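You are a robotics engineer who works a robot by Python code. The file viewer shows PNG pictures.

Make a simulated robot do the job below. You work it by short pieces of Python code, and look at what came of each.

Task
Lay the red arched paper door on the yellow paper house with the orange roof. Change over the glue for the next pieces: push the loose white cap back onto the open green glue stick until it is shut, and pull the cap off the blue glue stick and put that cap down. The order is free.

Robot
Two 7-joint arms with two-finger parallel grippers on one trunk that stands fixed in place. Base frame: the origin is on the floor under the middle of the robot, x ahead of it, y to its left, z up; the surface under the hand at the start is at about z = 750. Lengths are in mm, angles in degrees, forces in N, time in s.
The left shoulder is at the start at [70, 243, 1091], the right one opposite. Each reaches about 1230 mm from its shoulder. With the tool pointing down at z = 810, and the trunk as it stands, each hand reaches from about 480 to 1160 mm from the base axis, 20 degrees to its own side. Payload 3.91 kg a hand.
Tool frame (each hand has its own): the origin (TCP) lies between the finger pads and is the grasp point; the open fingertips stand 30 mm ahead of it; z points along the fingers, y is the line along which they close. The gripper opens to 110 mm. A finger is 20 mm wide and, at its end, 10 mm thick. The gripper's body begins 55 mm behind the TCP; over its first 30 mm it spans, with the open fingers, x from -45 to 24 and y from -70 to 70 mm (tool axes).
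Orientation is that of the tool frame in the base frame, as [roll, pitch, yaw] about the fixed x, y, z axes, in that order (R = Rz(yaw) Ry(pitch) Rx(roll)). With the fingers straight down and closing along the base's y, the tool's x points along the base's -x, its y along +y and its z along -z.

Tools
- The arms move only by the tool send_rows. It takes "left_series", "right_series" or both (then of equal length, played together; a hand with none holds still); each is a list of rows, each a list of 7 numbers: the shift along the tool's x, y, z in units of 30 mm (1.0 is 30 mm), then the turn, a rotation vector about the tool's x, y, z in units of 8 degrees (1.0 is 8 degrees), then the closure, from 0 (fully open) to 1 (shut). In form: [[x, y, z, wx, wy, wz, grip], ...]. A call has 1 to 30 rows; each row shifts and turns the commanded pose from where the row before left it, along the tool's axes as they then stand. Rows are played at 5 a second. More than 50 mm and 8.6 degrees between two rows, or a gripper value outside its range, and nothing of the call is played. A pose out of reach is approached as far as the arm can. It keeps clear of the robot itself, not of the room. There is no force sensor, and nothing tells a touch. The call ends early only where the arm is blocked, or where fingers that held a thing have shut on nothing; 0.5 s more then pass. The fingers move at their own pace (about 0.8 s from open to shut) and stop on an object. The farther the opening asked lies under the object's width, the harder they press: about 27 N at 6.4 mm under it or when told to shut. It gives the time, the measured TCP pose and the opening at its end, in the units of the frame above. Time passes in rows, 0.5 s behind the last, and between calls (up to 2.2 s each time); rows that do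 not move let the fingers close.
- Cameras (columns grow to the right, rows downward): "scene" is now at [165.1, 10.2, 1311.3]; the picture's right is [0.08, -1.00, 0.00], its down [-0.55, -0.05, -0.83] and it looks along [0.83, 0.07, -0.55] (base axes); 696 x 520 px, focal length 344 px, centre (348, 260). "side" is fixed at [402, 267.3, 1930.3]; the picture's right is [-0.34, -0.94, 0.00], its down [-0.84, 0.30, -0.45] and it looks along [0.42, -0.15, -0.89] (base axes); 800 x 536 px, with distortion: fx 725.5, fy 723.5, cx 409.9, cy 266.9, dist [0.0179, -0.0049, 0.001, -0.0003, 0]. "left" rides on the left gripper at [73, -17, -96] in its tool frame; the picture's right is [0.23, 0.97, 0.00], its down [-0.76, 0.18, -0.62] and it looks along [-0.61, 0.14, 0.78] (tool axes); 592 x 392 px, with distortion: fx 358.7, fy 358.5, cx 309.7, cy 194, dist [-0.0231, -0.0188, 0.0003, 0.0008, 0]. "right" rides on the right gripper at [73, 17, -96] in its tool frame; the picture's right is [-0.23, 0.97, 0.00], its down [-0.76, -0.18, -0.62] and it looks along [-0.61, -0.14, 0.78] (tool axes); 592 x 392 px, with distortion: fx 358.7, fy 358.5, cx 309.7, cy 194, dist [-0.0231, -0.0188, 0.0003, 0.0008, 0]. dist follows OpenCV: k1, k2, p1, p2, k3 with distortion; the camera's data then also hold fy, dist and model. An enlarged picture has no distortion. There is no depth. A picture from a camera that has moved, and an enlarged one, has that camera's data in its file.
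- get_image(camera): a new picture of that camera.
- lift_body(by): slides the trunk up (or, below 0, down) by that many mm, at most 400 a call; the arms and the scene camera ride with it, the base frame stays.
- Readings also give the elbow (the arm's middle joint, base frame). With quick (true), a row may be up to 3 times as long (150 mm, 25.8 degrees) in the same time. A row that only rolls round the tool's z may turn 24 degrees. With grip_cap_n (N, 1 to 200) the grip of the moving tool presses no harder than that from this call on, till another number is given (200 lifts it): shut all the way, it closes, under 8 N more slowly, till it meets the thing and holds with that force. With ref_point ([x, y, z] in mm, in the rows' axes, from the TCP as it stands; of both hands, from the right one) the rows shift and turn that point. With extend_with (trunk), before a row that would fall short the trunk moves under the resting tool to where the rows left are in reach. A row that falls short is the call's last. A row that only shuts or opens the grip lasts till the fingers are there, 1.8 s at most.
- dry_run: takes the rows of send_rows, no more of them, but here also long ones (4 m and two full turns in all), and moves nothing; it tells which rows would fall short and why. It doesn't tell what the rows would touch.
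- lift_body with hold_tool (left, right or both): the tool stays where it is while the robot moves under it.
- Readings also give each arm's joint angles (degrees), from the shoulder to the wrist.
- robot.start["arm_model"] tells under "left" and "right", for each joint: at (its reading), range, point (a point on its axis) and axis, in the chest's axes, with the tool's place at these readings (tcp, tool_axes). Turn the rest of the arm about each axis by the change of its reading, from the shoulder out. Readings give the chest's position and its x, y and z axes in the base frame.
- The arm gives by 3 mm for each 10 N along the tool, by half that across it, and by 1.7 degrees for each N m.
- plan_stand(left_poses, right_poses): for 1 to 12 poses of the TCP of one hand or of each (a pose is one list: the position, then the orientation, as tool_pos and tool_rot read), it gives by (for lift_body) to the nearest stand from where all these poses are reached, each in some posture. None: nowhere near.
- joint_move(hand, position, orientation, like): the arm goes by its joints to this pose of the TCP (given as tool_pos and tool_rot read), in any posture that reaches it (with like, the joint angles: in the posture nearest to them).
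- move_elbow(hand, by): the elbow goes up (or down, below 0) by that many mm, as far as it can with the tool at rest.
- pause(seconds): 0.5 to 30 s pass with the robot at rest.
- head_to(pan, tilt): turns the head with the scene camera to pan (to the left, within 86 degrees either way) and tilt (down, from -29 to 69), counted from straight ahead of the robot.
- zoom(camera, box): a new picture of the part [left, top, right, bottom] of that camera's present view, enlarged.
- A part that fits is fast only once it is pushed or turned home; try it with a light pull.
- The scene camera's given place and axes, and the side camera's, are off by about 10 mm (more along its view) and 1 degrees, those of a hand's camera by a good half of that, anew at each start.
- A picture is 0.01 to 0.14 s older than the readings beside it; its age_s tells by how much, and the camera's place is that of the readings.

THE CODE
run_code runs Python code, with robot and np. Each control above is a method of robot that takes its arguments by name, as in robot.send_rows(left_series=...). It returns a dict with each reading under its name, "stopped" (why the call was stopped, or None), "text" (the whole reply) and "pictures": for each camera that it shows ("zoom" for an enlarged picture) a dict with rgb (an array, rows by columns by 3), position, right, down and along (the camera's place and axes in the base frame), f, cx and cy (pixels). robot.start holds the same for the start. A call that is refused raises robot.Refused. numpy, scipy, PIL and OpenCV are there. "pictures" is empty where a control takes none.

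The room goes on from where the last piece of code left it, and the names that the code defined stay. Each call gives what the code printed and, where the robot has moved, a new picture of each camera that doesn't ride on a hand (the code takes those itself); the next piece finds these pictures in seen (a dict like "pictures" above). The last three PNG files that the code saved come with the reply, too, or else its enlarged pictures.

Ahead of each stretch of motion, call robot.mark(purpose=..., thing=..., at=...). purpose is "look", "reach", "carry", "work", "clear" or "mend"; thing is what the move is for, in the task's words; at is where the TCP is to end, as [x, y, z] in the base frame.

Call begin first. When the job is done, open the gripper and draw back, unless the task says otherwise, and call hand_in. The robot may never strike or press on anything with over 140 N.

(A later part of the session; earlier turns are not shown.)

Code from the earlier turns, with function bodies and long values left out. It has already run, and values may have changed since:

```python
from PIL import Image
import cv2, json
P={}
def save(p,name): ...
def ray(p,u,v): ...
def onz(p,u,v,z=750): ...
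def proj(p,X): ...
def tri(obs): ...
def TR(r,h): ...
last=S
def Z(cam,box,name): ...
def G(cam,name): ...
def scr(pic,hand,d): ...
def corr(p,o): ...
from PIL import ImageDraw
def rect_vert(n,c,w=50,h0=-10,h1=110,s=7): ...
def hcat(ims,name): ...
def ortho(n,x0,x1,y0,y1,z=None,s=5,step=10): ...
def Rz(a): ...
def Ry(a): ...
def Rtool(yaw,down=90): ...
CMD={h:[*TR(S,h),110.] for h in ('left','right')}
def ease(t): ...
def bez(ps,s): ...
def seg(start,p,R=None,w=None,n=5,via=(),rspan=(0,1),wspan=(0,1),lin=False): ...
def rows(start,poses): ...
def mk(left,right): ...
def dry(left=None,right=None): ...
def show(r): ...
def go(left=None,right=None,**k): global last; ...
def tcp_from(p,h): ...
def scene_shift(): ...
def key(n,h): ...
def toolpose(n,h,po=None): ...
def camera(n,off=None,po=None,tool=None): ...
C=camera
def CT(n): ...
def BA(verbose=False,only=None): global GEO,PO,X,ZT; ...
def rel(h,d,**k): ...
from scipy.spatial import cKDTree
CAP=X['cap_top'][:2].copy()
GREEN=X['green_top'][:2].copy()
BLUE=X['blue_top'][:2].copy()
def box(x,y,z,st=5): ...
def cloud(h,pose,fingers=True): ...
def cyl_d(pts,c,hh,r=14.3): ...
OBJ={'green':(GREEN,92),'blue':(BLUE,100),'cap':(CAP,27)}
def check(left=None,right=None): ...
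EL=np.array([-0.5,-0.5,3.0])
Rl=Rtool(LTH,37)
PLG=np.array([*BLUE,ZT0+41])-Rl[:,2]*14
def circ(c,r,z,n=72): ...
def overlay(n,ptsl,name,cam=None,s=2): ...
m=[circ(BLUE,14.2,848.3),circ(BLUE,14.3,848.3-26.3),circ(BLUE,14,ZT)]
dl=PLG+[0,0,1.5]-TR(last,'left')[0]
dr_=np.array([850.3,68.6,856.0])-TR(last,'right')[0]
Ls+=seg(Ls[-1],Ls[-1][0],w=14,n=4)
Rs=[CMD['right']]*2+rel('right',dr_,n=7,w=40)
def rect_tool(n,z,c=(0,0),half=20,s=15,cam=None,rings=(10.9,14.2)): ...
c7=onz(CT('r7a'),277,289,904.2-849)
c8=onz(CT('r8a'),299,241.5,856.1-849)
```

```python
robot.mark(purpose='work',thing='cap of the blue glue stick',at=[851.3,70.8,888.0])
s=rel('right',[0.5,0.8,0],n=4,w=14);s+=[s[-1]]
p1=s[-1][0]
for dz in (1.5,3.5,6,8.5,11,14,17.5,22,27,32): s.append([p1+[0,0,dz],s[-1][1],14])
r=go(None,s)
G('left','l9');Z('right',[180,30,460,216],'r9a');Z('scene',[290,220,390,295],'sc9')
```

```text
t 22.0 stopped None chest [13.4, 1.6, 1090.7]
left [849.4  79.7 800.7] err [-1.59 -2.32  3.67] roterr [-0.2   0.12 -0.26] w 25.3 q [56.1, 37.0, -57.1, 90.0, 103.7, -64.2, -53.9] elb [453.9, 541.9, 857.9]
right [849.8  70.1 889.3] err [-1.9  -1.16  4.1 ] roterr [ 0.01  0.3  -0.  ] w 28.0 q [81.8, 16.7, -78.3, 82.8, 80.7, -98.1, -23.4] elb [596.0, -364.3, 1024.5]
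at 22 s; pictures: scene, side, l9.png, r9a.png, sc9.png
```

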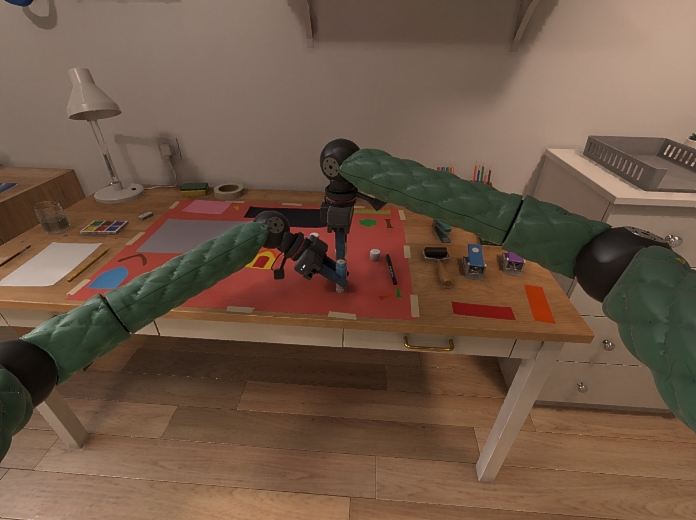

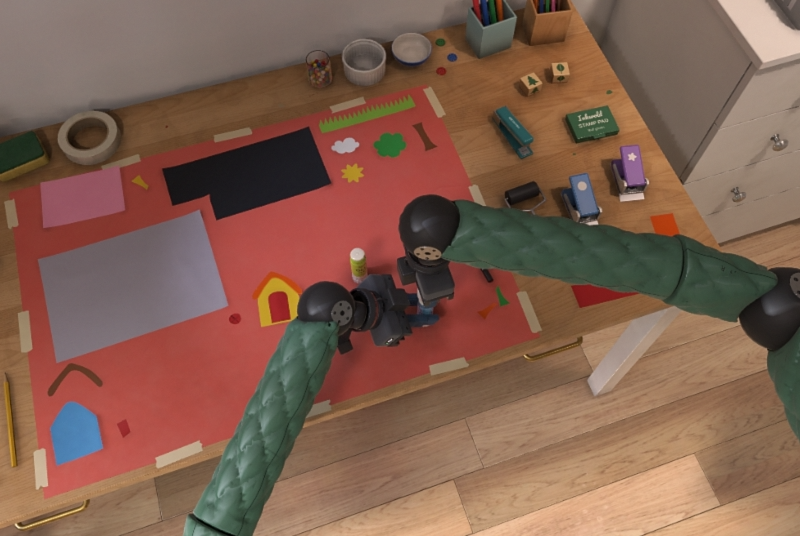

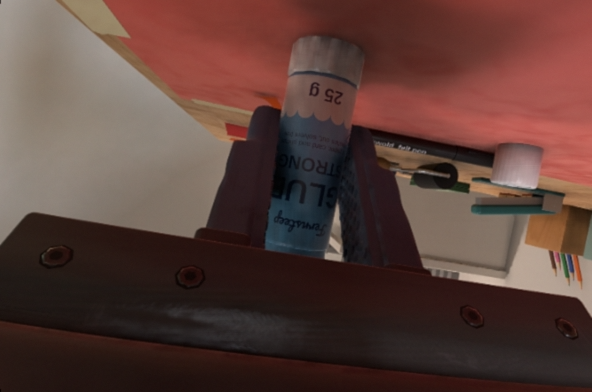

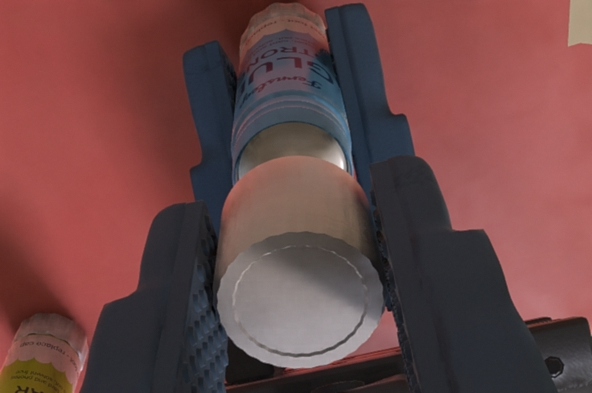

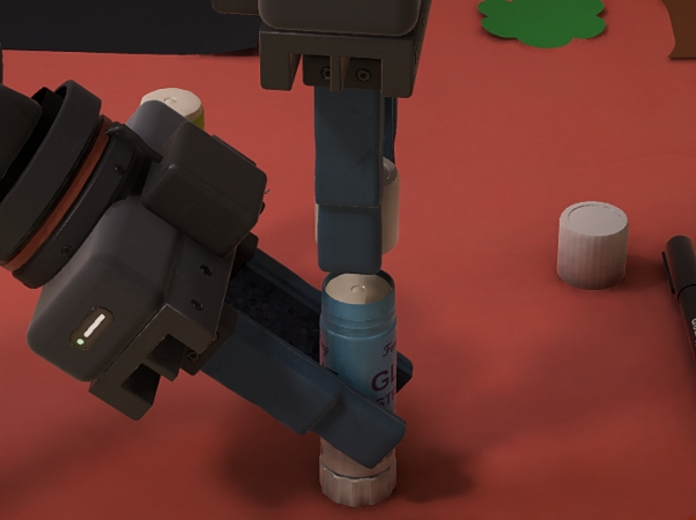

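```python
from scipy.ndimage import map_coordinates, gaussian_filter
def cap_fit(n,c0,cam=None):
    # fit the cap's top face (outer edge) in the tool frame by template from r8a
    def patch(nm,c,cam=None):
        p=CT(nm) if cam is None else cam
        g=np.arange(-15,15.01,.15);A,B=np.meshgrid(g,g);m=(np.hypot(A,B)<12.5)&(np.hypot(A,B)>9)
        uv=proj(p,np.stack([c[0]-B,c[1]+A,np.full_like(A,c[2])],-1))
        I=map_coordinates(np.asarray(p['rgb'],float)[...,1],[uv[...,1],uv[...,0]],order=1)
        I=np.log(I+5);I=gaussian_filter(I,1)-gaussian_filter(I,4);I=gaussian_filter(np.abs(I),1.5)[m];return (I-I.mean())/I.std()
    ref=patch('r8a',[-1.75,-0.55,7.1])
    from scipy.optimize import minimize
    best=min((minimize(lambda c:-np.mean(ref*patch(n,c,cam)),np.array(c0)+d,method='Nelder-Mead',options=dict(initial_simplex=np.array(c0)+d+np.vstack([np.zeros(3),np.eye(3)*.5]),xatol=.02,fatol=1e-4)) for d in ([0,0,0],[-.7,-.2,1],[.7,.2,-1])),key=lambda s:s.fun)
    return best.x,-best.fun
c9,q=cap_fit('r9a',onz(CT('r9a'),299,300,7.1));print(c9,q, cap_fit('r7a',c7))
overlay('r9a',[circ(c9,14.3,c9[2]+26.3),circ(c9,10.9,c9[2])],'ov1',CT('r9a'))
OBJ['blue']=(BLUE,89)
ER=np.array([-0.8,-0.8,2.9])
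PUT=np.array([915.,-5.])
pr=np.array([*PUT,749.7+c9[2]+26.3-0.6])-ER
p0=CMD['right'][0]
Rs=seg(CMD['right'],pr+[0,0,3],Rtool(80),n=9,via=[[*PUT,p0[2]+12],[*PUT,850]]);Rs+=seg(Rs[-1],pr,n=2)
l0=CMD['left'][0];LPARK=np.array([865,240,850.])
Ls=seg(CMD['left'],l0,w=46,n=3)
Ls+=seg(Ls[-1],LPARK,Rtool(-68,37),w=70,n=9,via=[l0-Rl[:,2]*75],rspan=(.35,1),wspan=(0,.8))
check(Ls,Rs);dry(Ls,Rs)
cam=camera('l9',tool=(LPARK+EL,Rtool(-68,37)));print([proj(cam,[*GREEN,z]) for z in (750,823,841,870)])
R2=Rs+seg(Rs[-1],[*CAP,785],n=4);R2+=seg(R2[-1],[*GREEN,900],n=6);R2+=seg(R2[-1],[*GREEN,840],n=3);dry(None,R2)
print(cKDTree(cloud('left',Ls[-1])).query(cloud('right',R2[-1]))[0].min())
```

```text
[-1.59 -0.45  7.7 ] 0.9252923678112119 (array([-1.84, -0.59, 56.03]), np.float64(0.9432581470560875))
{'hands': (37, 0), 'L-table': (22, 0), 'L-green': (35, 3), 'L-blue': (-2, 0), 'L-cap': (121, 2), 'R-table': (1, 10), 'R-green': (104, 10), 'R-blue': (15, 10), 'R-cap': (49, 10)}
left_series [ 0.  0.  0.  9. 16. 22. 25. 27. 25. 22. 16.  9.] [0.  0.  0.  0.  0.  0.  1.6 3.8 5.1 5.2 4.1 2.1]
right_series [ 9. 16. 22. 26. 27. 26. 23. 16.  9.  2.  2.  0.] [0.4 0.7 1.  1.2 1.3 1.2 1.  0.7 0.4 0.  0.  0. ]
every row is in reach
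[array([398.31,  50.96]), array([379.14, 153.07]), array([374.38, 178.23]), array([366.7 , 218.65])]
every row is in reach
67.7550114688435
at 22 s; pictures: scene, side, ov1.png
```

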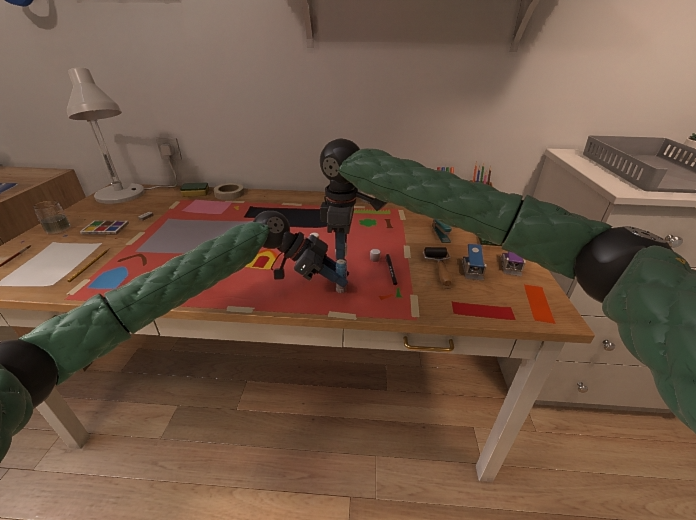

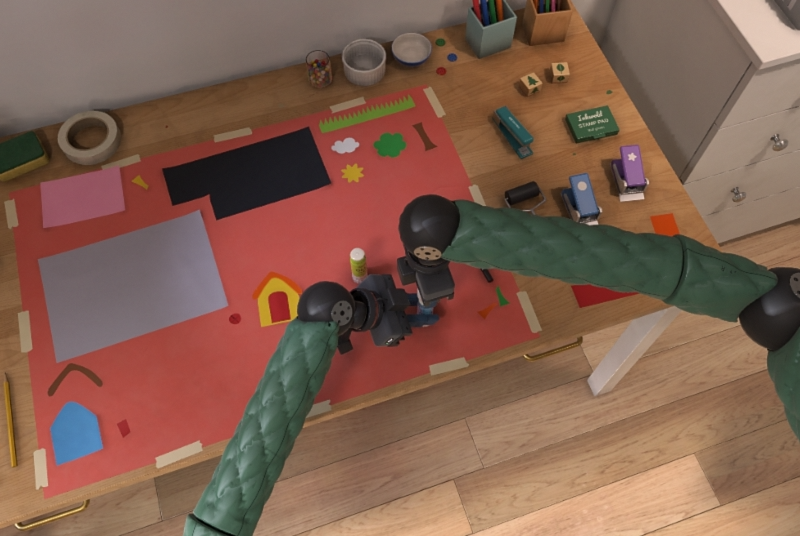

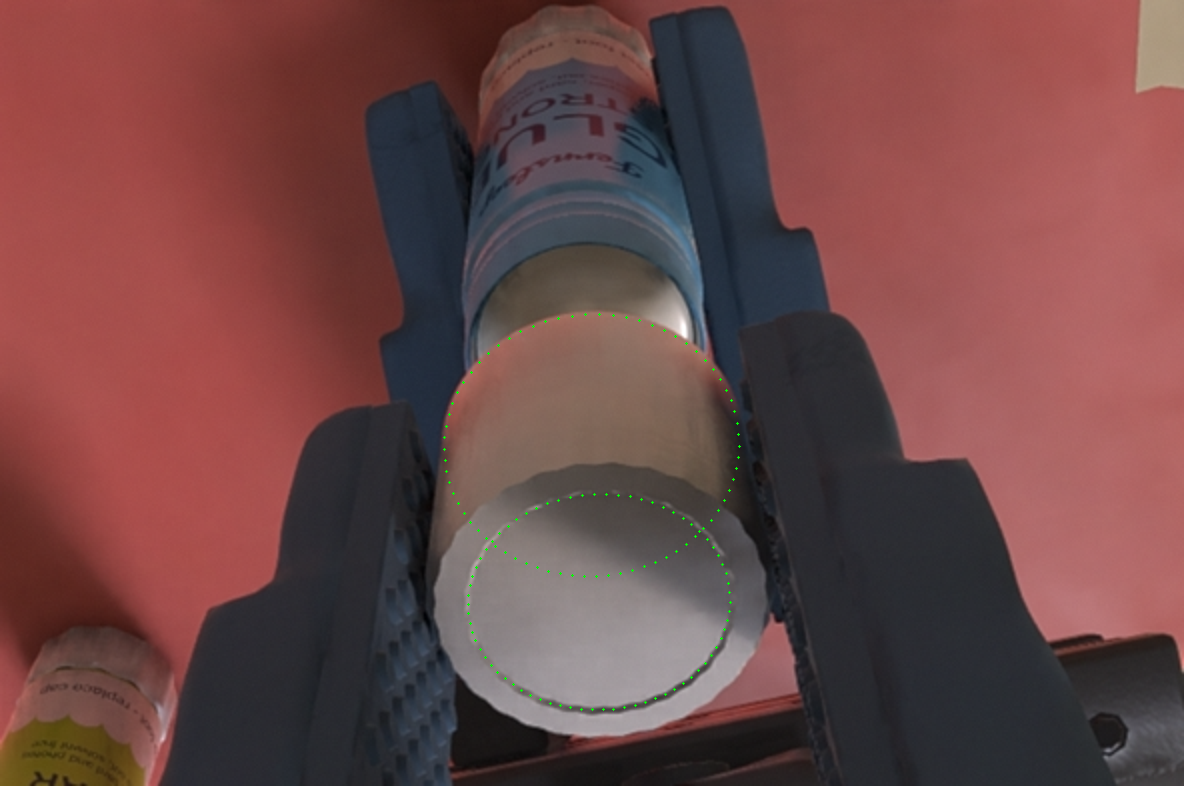

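```python
PUT=np.array([920.,-9.])
pr=np.array([*PUT,749.7+c9[2]+26.3-0.7])-ER
Rs=seg(CMD['right'],pr+[0,0,3],Rtool(80),n=10,via=[[*PUT,p0[2]+14],[*PUT,850]]);Rs+=seg(Rs[-1],pr,n=2)
Ls=seg(CMD['left'],l0,w=48,n=2);Ls+=[Ls[-1]]*2
Ls+=seg(Ls[-1],LPARK,Rtool(-62,37),w=90,n=9,via=[l0-Rl[:,2]*75],rspan=(.35,1),wspan=(0,.9))
check(Ls,Rs)
robot.mark(purpose='carry',thing='cap of the blue glue stick',at=[920.,-9.,783.5])
r=go(Ls,Rs)
G('left','l10');G('right','r10');Z('scene',[290,220,410,310],'sc10')
```

```text
{'hands': (36, 0), 'L-table': (22, 0), 'L-green': (35, 4), 'L-blue': (1, 0), 'L-cap': (120, 1), 'R-table': (1, 11), 'R-green': (107, 11), 'R-blue': (18, 11), 'R-cap': (43, 11)}
left_series [ 0.  0.  0.  0.  9. 16. 22. 25. 27. 25. 22. 16.  9.] [0.  0.  0.  0.  0.  0.  0.  2.1 4.9 6.5 6.6 5.2 2.7]
right_series [ 8. 14. 20. 24. 26. 26. 24. 20. 14.  8.  2.  2.  0.] [0.3 0.6 0.9 1.  1.1 1.1 1.  0.9 0.6 0.3 0.  0.  0. ]
t 25.6 stopped None chest [12.9, 2.3, 1090.9]
left [864.3 237.2 853.2] err [-0.7 -2.8  3.2] roterr [-0.18 -0.3  -0.36] w 89.4 q [55.2, 52.2, -54.4, 98.9, 94.8, -50.9, -31.2] elb [371.8, 649.0, 907.4]
right [918.7  -7.3 783.1] err [-2.1  0.9  3. ] roterr [ 0.23  0.16 -0.1 ] w 28.2 q [76.9, 19.4, -80.2, 73.6, 76.5, -91.1, -26.9] elb [582.6, -387.0, 978.6]
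at 26 s; pictures: scene, side, l10.png, r10.png, sc10.png
```

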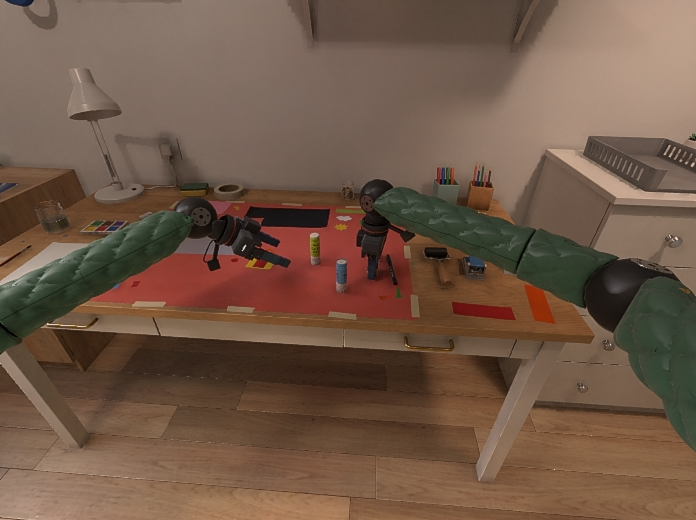

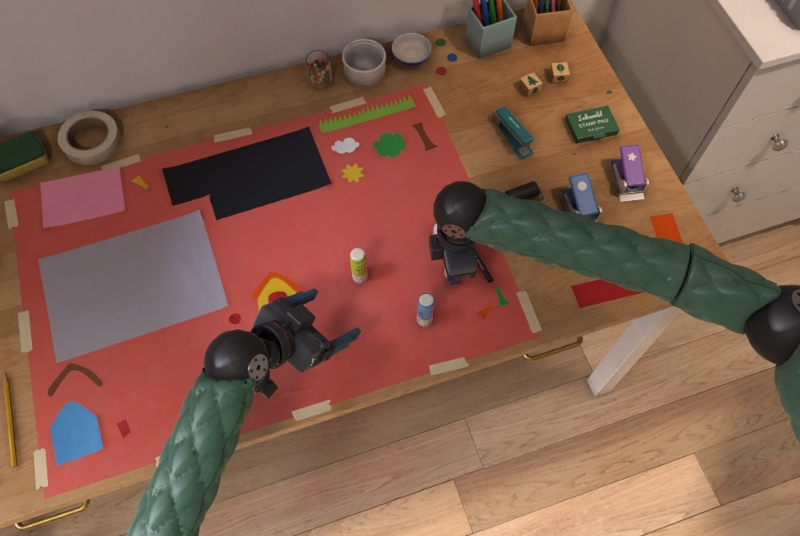

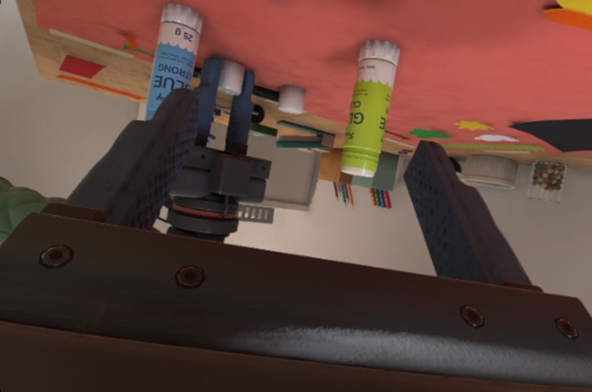

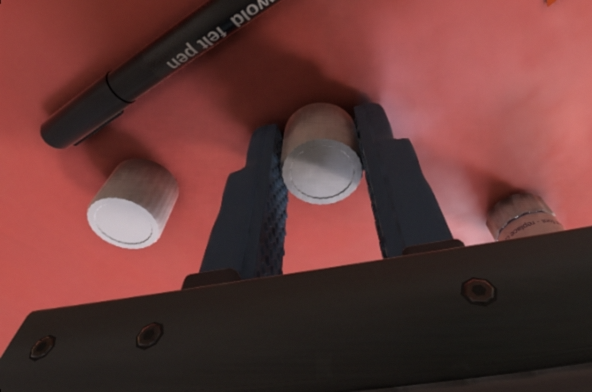

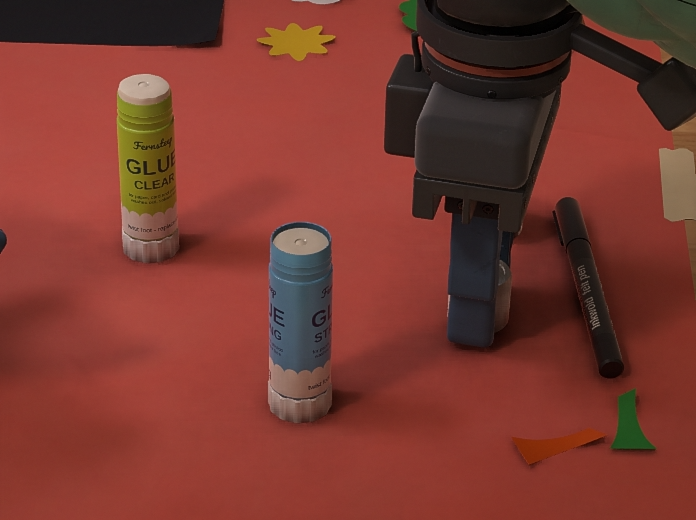

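```python
Z('left',[190,45,320,130],'l10a');Z('right',[40,140,220,260],'r10a');Z('right',[230,90,410,210],'r10b')
u=proj(P['r10a'],onz(P['r10'],123,222,776));ca,q=cap_fit('r10a',onz(CT('r10a'),*u,7.3));print('loose',ca,q)
ch,q=cap_fit('r10b',c9);print('held',ch,q)
t,R=TR(last,'right');print(t+R@ca,CAP)
hcat([rect_tool('r10a',ca[2],ca),rect_tool('r10b',ch[2],ch)],'rt');save(P['l10a'],'l10a')
```

```text
loose [ -9.57 -83.57  10.17] 0.8395801256380163
held [-1.71 -0.44  7.82] 0.9294703407557302
[1002.63  -12.49  772.68] [1000.16  -15.47]
at 26 s; pictures: r10b.png, rt.png, l10a.png
```

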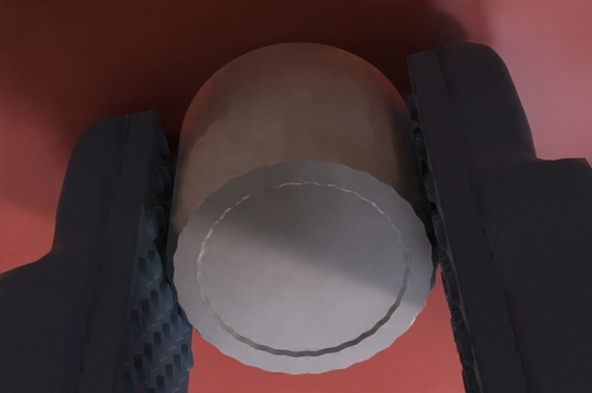

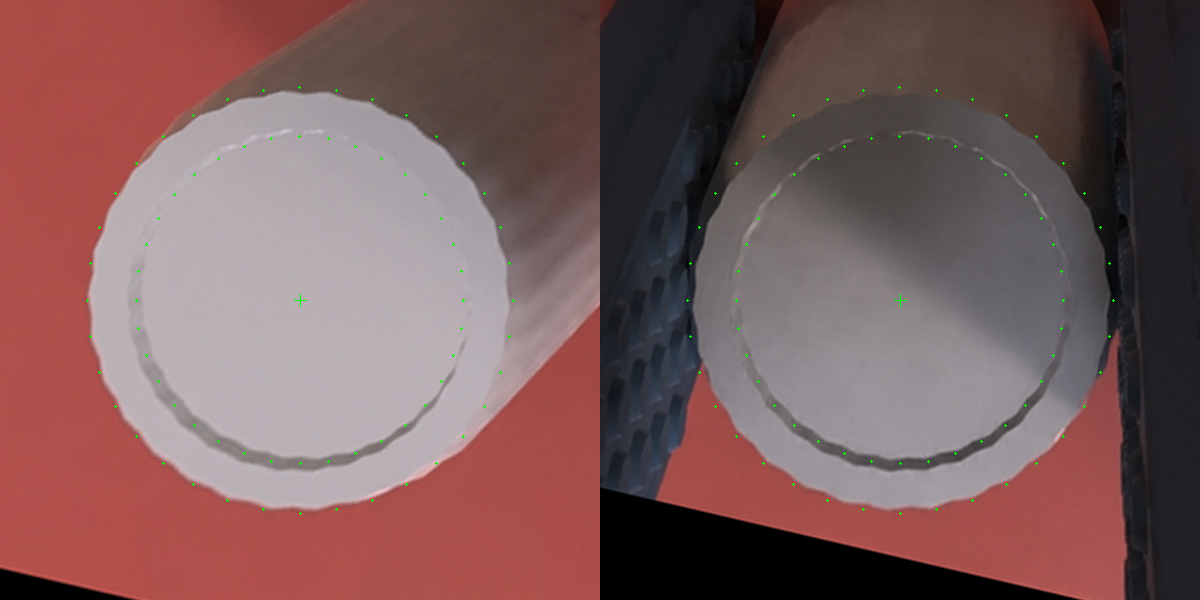

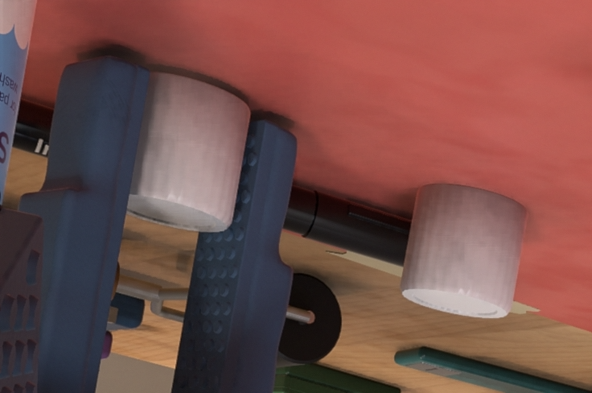

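```python
s=rel('right',[0,0,-1.6],n=1);s+=[s[-1]];s+=seg(s[-1],s[-1][0],w=46,n=2)
r=go(None,s)
d=CMD['right'][1]@np.array([-8.2,-82.1,0]);p0=CMD['right'][0].copy();p1=p0+d+[0,0,0.0]
s=seg(CMD['right'],p1,n=10,via=[p0+[0,0,45],p0+[0,0,55],p1+[0,0,55],p1+[0,0,45]])
OBJ['cap2']=(np.array([919.,-6]),27)
fine=seg(CMD['right'],p1,n=30,via=[p0+[0,0,45],p0+[0,0,55],p1+[0,0,55],p1+[0,0,45]])
cl=[[cyl_d(cloud('right',[q[0]+[-1.5,0.5,3],q[1],46]),*OBJ[k]) for k in ('cap','cap2')] for q in fine];print(np.min(cl,0))
if r['right_width']>43 and np.min(cl)>5:
    robot.mark(purpose='reach',thing='loose white cap',at=[1001.,-14.,782.])
    r=go(None,s)
Z('left',[190,45,320,130],'l11a');Z('right',[230,90,410,210],'r11b')
print(cap_fit('r11b',[0,-0.4,7.5]))
```

```text
t 27.1 stopped None chest [13.0, 2.3, 1090.9]
left [864.3 237.4 853.2] err [-0.7 -2.6  3.2] roterr [-0.18 -0.3  -0.36] w 89.4 q [55.2, 52.2, -54.4, 98.9, 94.8, -50.9, -31.2] elb [373.5, 649.4, 906.2]
right [921.1  -9.4 781.1] err [ 0.3 -1.2  2.6] roterr [-0.05  0.31 -0.3 ] w 46.2 q [76.8, 19.4, -80.3, 73.6, 76.4, -91.1, -27.0] elb [581.1, -387.4, 977.6]
[7.64 6.43]
t 29.6 stopped None chest [11.8, 2.8, 1091.2]
left [864.2 237.6 853.3] err [-0.8 -2.4  3.3] roterr [-0.18 -0.3  -0.36] w 89.4 q [55.2, 52.2, -54.4, 99.0, 94.7, -50.9, -31.1] elb [375.0, 652.4, 907.0]
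right [1002.   -15.2  781.1] err [-1.08 -0.82  2.6 ] roterr [ 0.05  0.3  -0.1 ] w 46.2 q [78.4, 12.5, -79.4, 55.5, 76.1, -89.7, -37.9] elb [596.1, -321.9, 991.7]
(array([-0.56,  0.94,  6.7 ]), np.float64(0.9359598804649356))
at 30 s; pictures: scene, side, l11a.png, r11b.png
```

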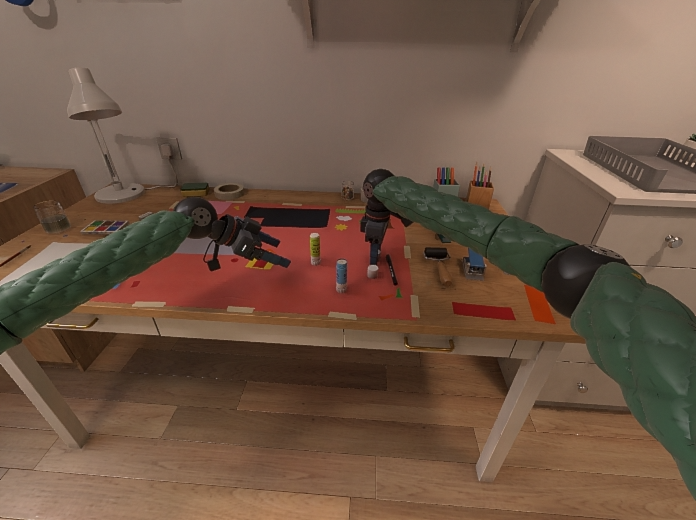

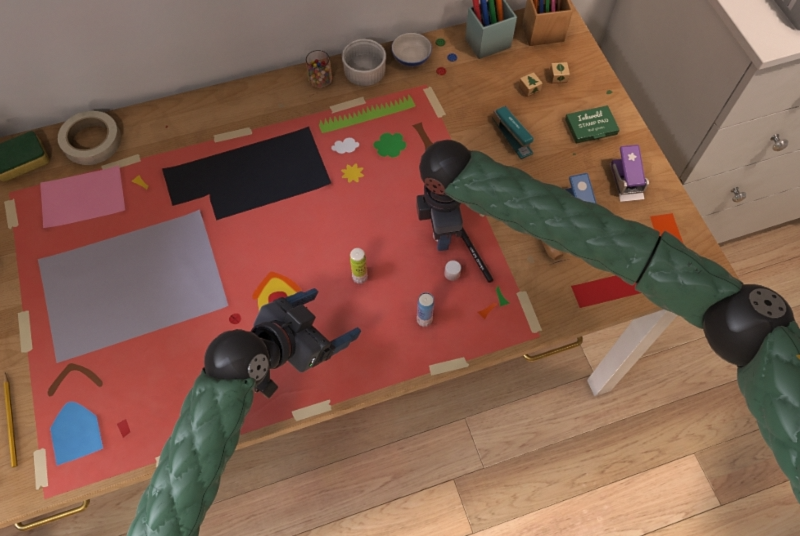

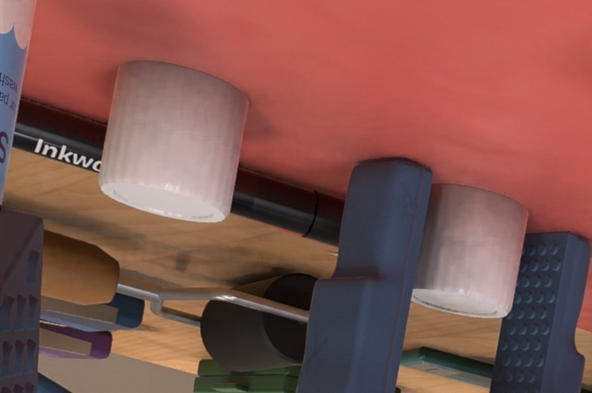

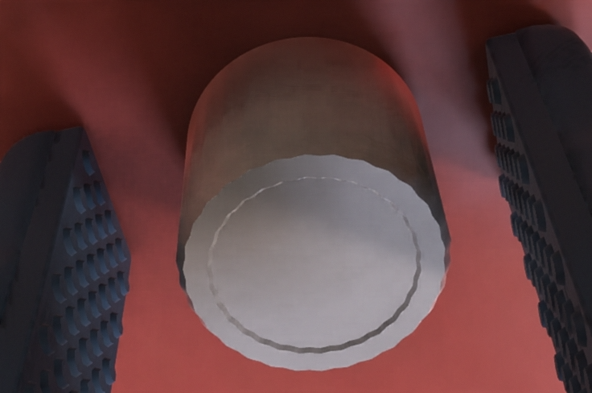

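```python
s=rel('right',CMD['right'][1]@np.array([0,1.2,-0.7]),n=3,w=14);s+=[s[-1]]
r=go(None,s)
if 26<r['right_width']<30:
    p0=CMD['right'][0].copy();p1=np.array([*GREEN,885.5])-np.array([-0.8,-0.5,2.9])
    s=seg(CMD['right'],p1,n=12,via=[p0+[0,0,125],p1+[0,0,35]])
    check(None,s)
    print([round(cyl_d(circ(q[0],14.3,q[0][2]+2.9-33.7),*OBJ['green'])) for q in s])
    robot.mark(purpose='carry',thing='loose white cap',at=[float(GREEN[0]),float(GREEN[1]),868.])
    r=go(None,s)
Z('left',[290,125,440,225],'l12a');Z('right',[200,30,470,210],'r12a');Z('scene',[285,210,345,255],'sc12')
```

```text
t 30.9 stopped None chest [11.8, 2.7, 1091.2]
left [864.3 237.4 853.2] err [-0.7 -2.6  3.2] roterr [-0.18 -0.3  -0.36] w 89.4 q [55.2, 52.2, -54.4, 99.0, 94.7, -50.9, -31.1] elb [375.0, 652.4, 907.0]
right [999.9 -15.3 781.2] err [-1.99 -1.13  2.  ] roterr [-0.08  0.12 -0.2 ] w 27.6 q [78.4, 12.7, -79.5, 56.0, 75.9, -89.8, -37.6] elb [595.0, -325.5, 990.0]
{'hands': (78, 11), 'L-table': (75, 0), 'L-green': (81, 0), 'L-blue': (106, 0), 'L-cap': (257, 0), 'L-cap2': (209, 0), 'R-table': (8, 0), 'R-green': (11, 11), 'R-blue': (86, 0), 'R-cap': (-8, 0), 'R-cap2': (48, 0)}
right_series [ 8. 14. 20. 24. 27. 29. 29. 27. 24. 20. 14.  8.] [0. 0. 0. 0. 0. 0. 0. 0. 0. 0. 0. 0.]
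[141, 139, 134, 123, 106, 83, 59, 39, 28, 24, 18, 10]
t 33.9 stopped None chest [12.1, 3.2, 1090.5]
left [864.3 237.5 853. ] err [-0.7 -2.5  3. ] roterr [-0.18 -0.3  -0.36] w 89.4 q [55.3, 52.2, -54.4, 99.0, 94.6, -50.9, -30.9] elb [376.1, 651.4, 903.5]
right [967.1 152.2 883.5] err [ 0.22 -0.19  0.9 ] roterr [-0.2   0.04 -0.2 ] w 27.6 q [84.5, 0.5, -78.6, 52.0, 78.3, -95.1, -29.5] elb [609.2, -209.8, 1045.8]
at 34 s; pictures: scene, side, l12a.png, r12a.png, sc12.png
```

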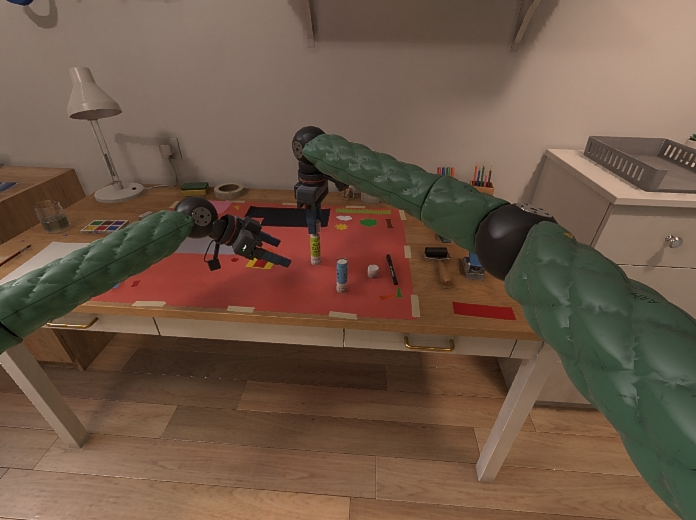

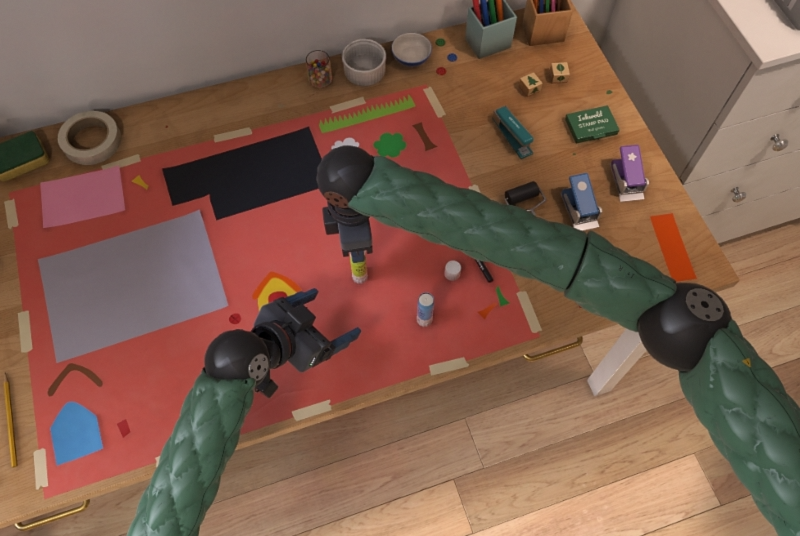

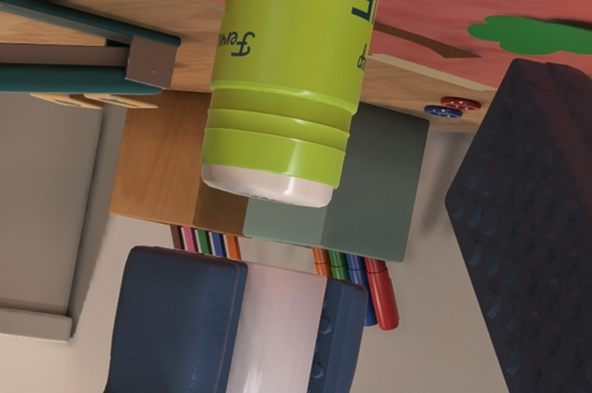

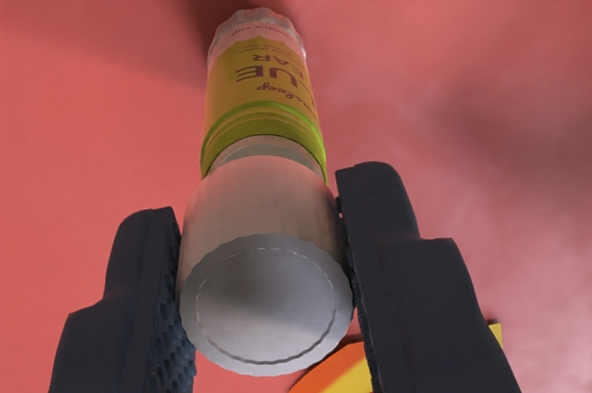

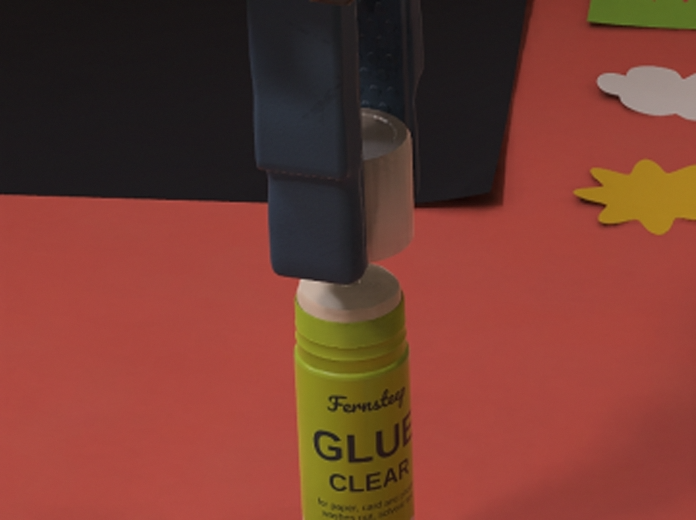

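```python
Z('left',[295,140,410,240],'l12b');Z('right',[255,60,390,150],'r12b');Z('side',[310,215,410,290],'si12')
def rv(n,c,h0=60,h1=130,w=44,s=11):
    p=C(n);d=np.array(c[:2])-p['position'][:2];d/=np.linalg.norm(d);lat=np.array([d[1],-d[0],0]);print(n,'picture right',lat)
    A,B=np.meshgrid(np.arange(-w/2,w/2,1/s),np.arange(h1,h0,-1/s));Xs=np.array([c[0],c[1],ZT])+A[...,None]*lat+B[...,None]*np.array([0,0,1.])
    uv=proj(p,Xs).astype(np.float32)
    im=Image.fromarray(cv2.remap(np.asarray(p['rgb']).astype(np.uint8),uv[...,0],uv[...,1],cv2.INTER_CUBIC));dr=ImageDraw.Draw(im)
    for z in range(h0,h1,10): y=(h1-z)*s; dr.line([(0,y),(20,y)],fill='yellow'); dr.text((2,y-11),str(z),fill='white')
    for x in (-14.3,14.3):
        for y in range(0,(h1-h0)*s,12): dr.point(((x+w/2)*s,y),fill='cyan')
    return im
hcat([rv('l12b',GREEN),rv('sc12',GREEN),rv('si12',GREEN)],'v1')
ch,q=cap_fit('r12a',[0,-0.4,7.3]);print(ch,q)
overlay('r12b',[circ(ch,14.3,ch[2]+26.3),circ(ch,12.0,ch[2]+26.3+15),circ(ch,13.5,ch[2]+26.3+29.5)],'ov1',CT('r12b'))
overlay('r12a',[circ(ch,14.3,ch[2]+26.3),circ(ch,10.9,ch[2]),circ(ch,14.,ch[2]+26.3+29.5+73.3)],'ov2',CT('r12a'))
```

```text
l12b picture right [-0.73 -0.68  0.  ]
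sc12 picture right [ 0.17 -0.99  0.  ]
si12 picture right [-0.2  -0.98  0.  ]
[-0.31 -0.43  7.21] 0.9210159015184447
at 34 s; pictures: v1.png, ov1.png, ov2.png
```

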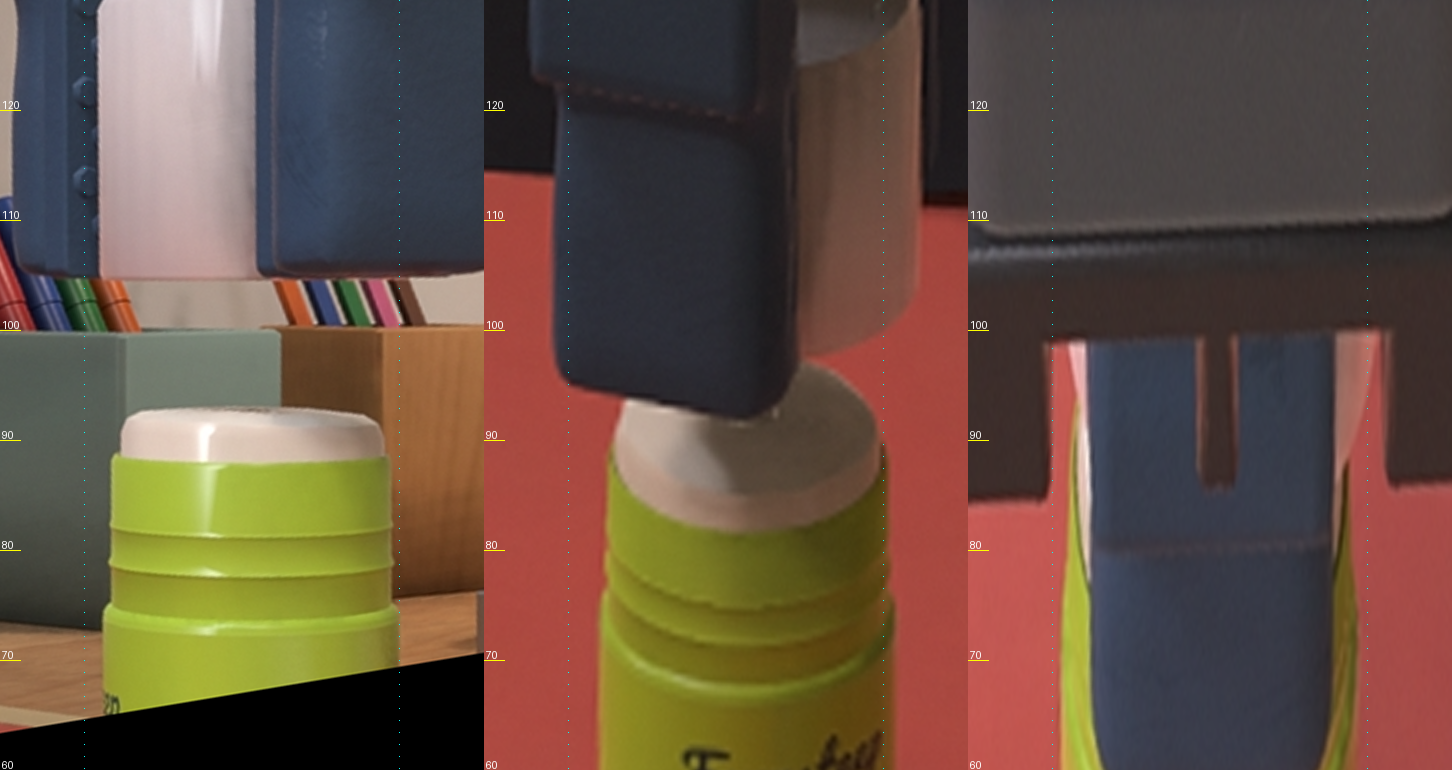

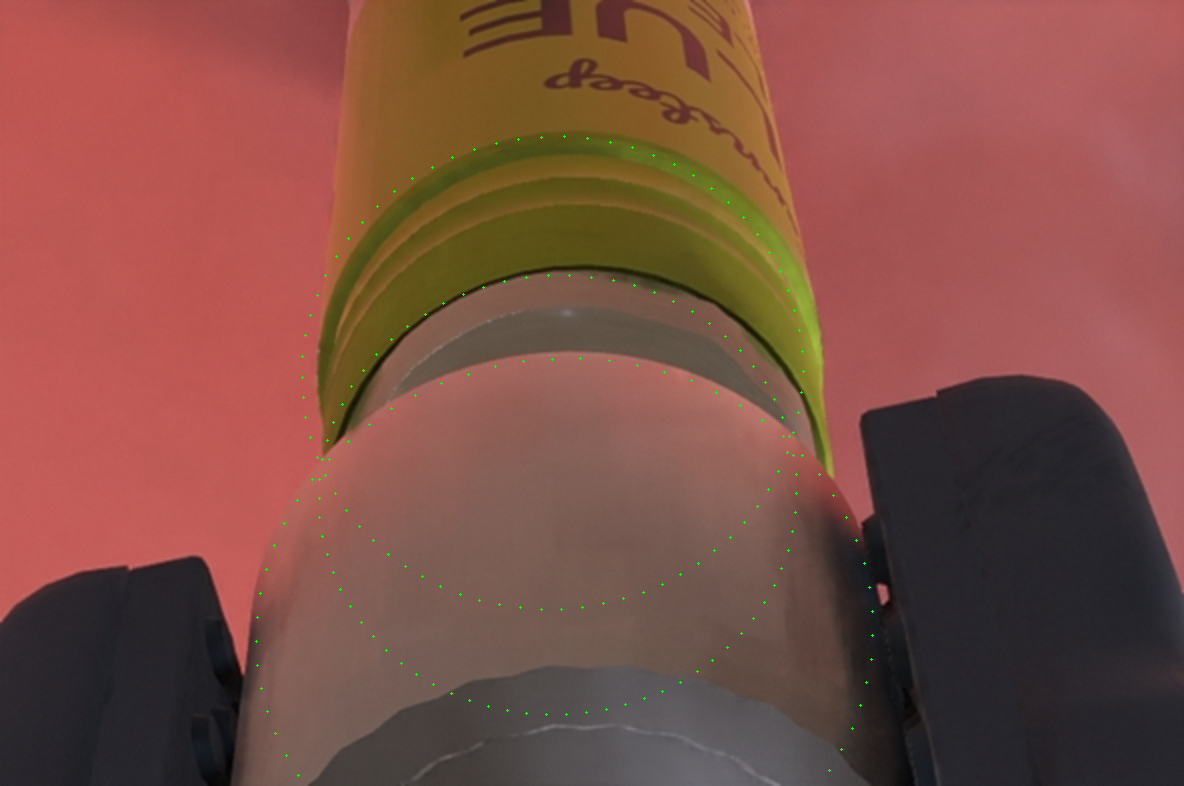

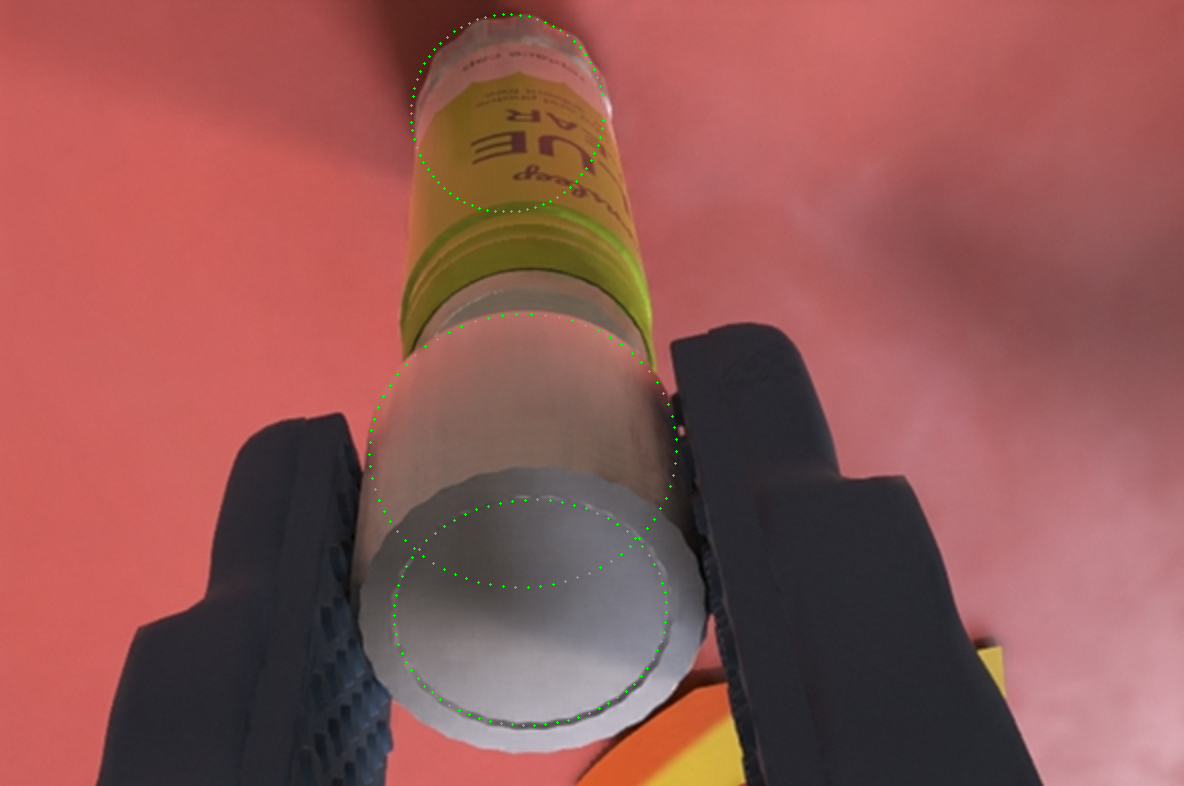

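```python
r=go(None,rel('right',[-0.5,1.2,-10.5],n=3))
Z('left',[295,130,410,230],'l13b');Z('scene',[285,210,345,255],'sc13');Z('side',[310,215,410,290],'si13');Z('right',[200,30,470,210],'r13a')
hcat([rv('l13b',GREEN),rv('sc13',GREEN),rv('si13',GREEN)],'v1')
overlay('r13a',[circ(ch,14.3,ch[2]+26.3),circ(ch,10.9,ch[2]),circ(ch,13.4,ch[2]+26.3+20),circ(ch,14.,ch[2]+26.3+20+73.3)],'ov2',CT('r13a'))
```

```text
t 34.7 stopped None chest [12.1, 3.2, 1090.5]
left [864.4 237.2 852.9] err [-0.6 -2.8  2.9] roterr [-0.18 -0.3  -0.36] w 89.4 q [55.3, 52.2, -54.4, 99.0, 94.6, -51.0, -30.9] elb [375.2, 653.2, 905.5]
right [964.7 153.4 875.3] err [-1.68 -0.19  3.2 ] roterr [-0.18  0.13 -0.2 ] w 27.6 q [83.9, 0.6, -78.7, 52.2, 77.8, -94.7, -29.4] elb [608.1, -208.6, 1039.4]
l13b picture right [-0.73 -0.68  0.  ]
sc13 picture right [ 0.17 -0.99  0.  ]
si13 picture right [-0.2  -0.98  0.  ]
at 35 s; pictures: scene, side, r13a.png, v1.png, ov2.png
```

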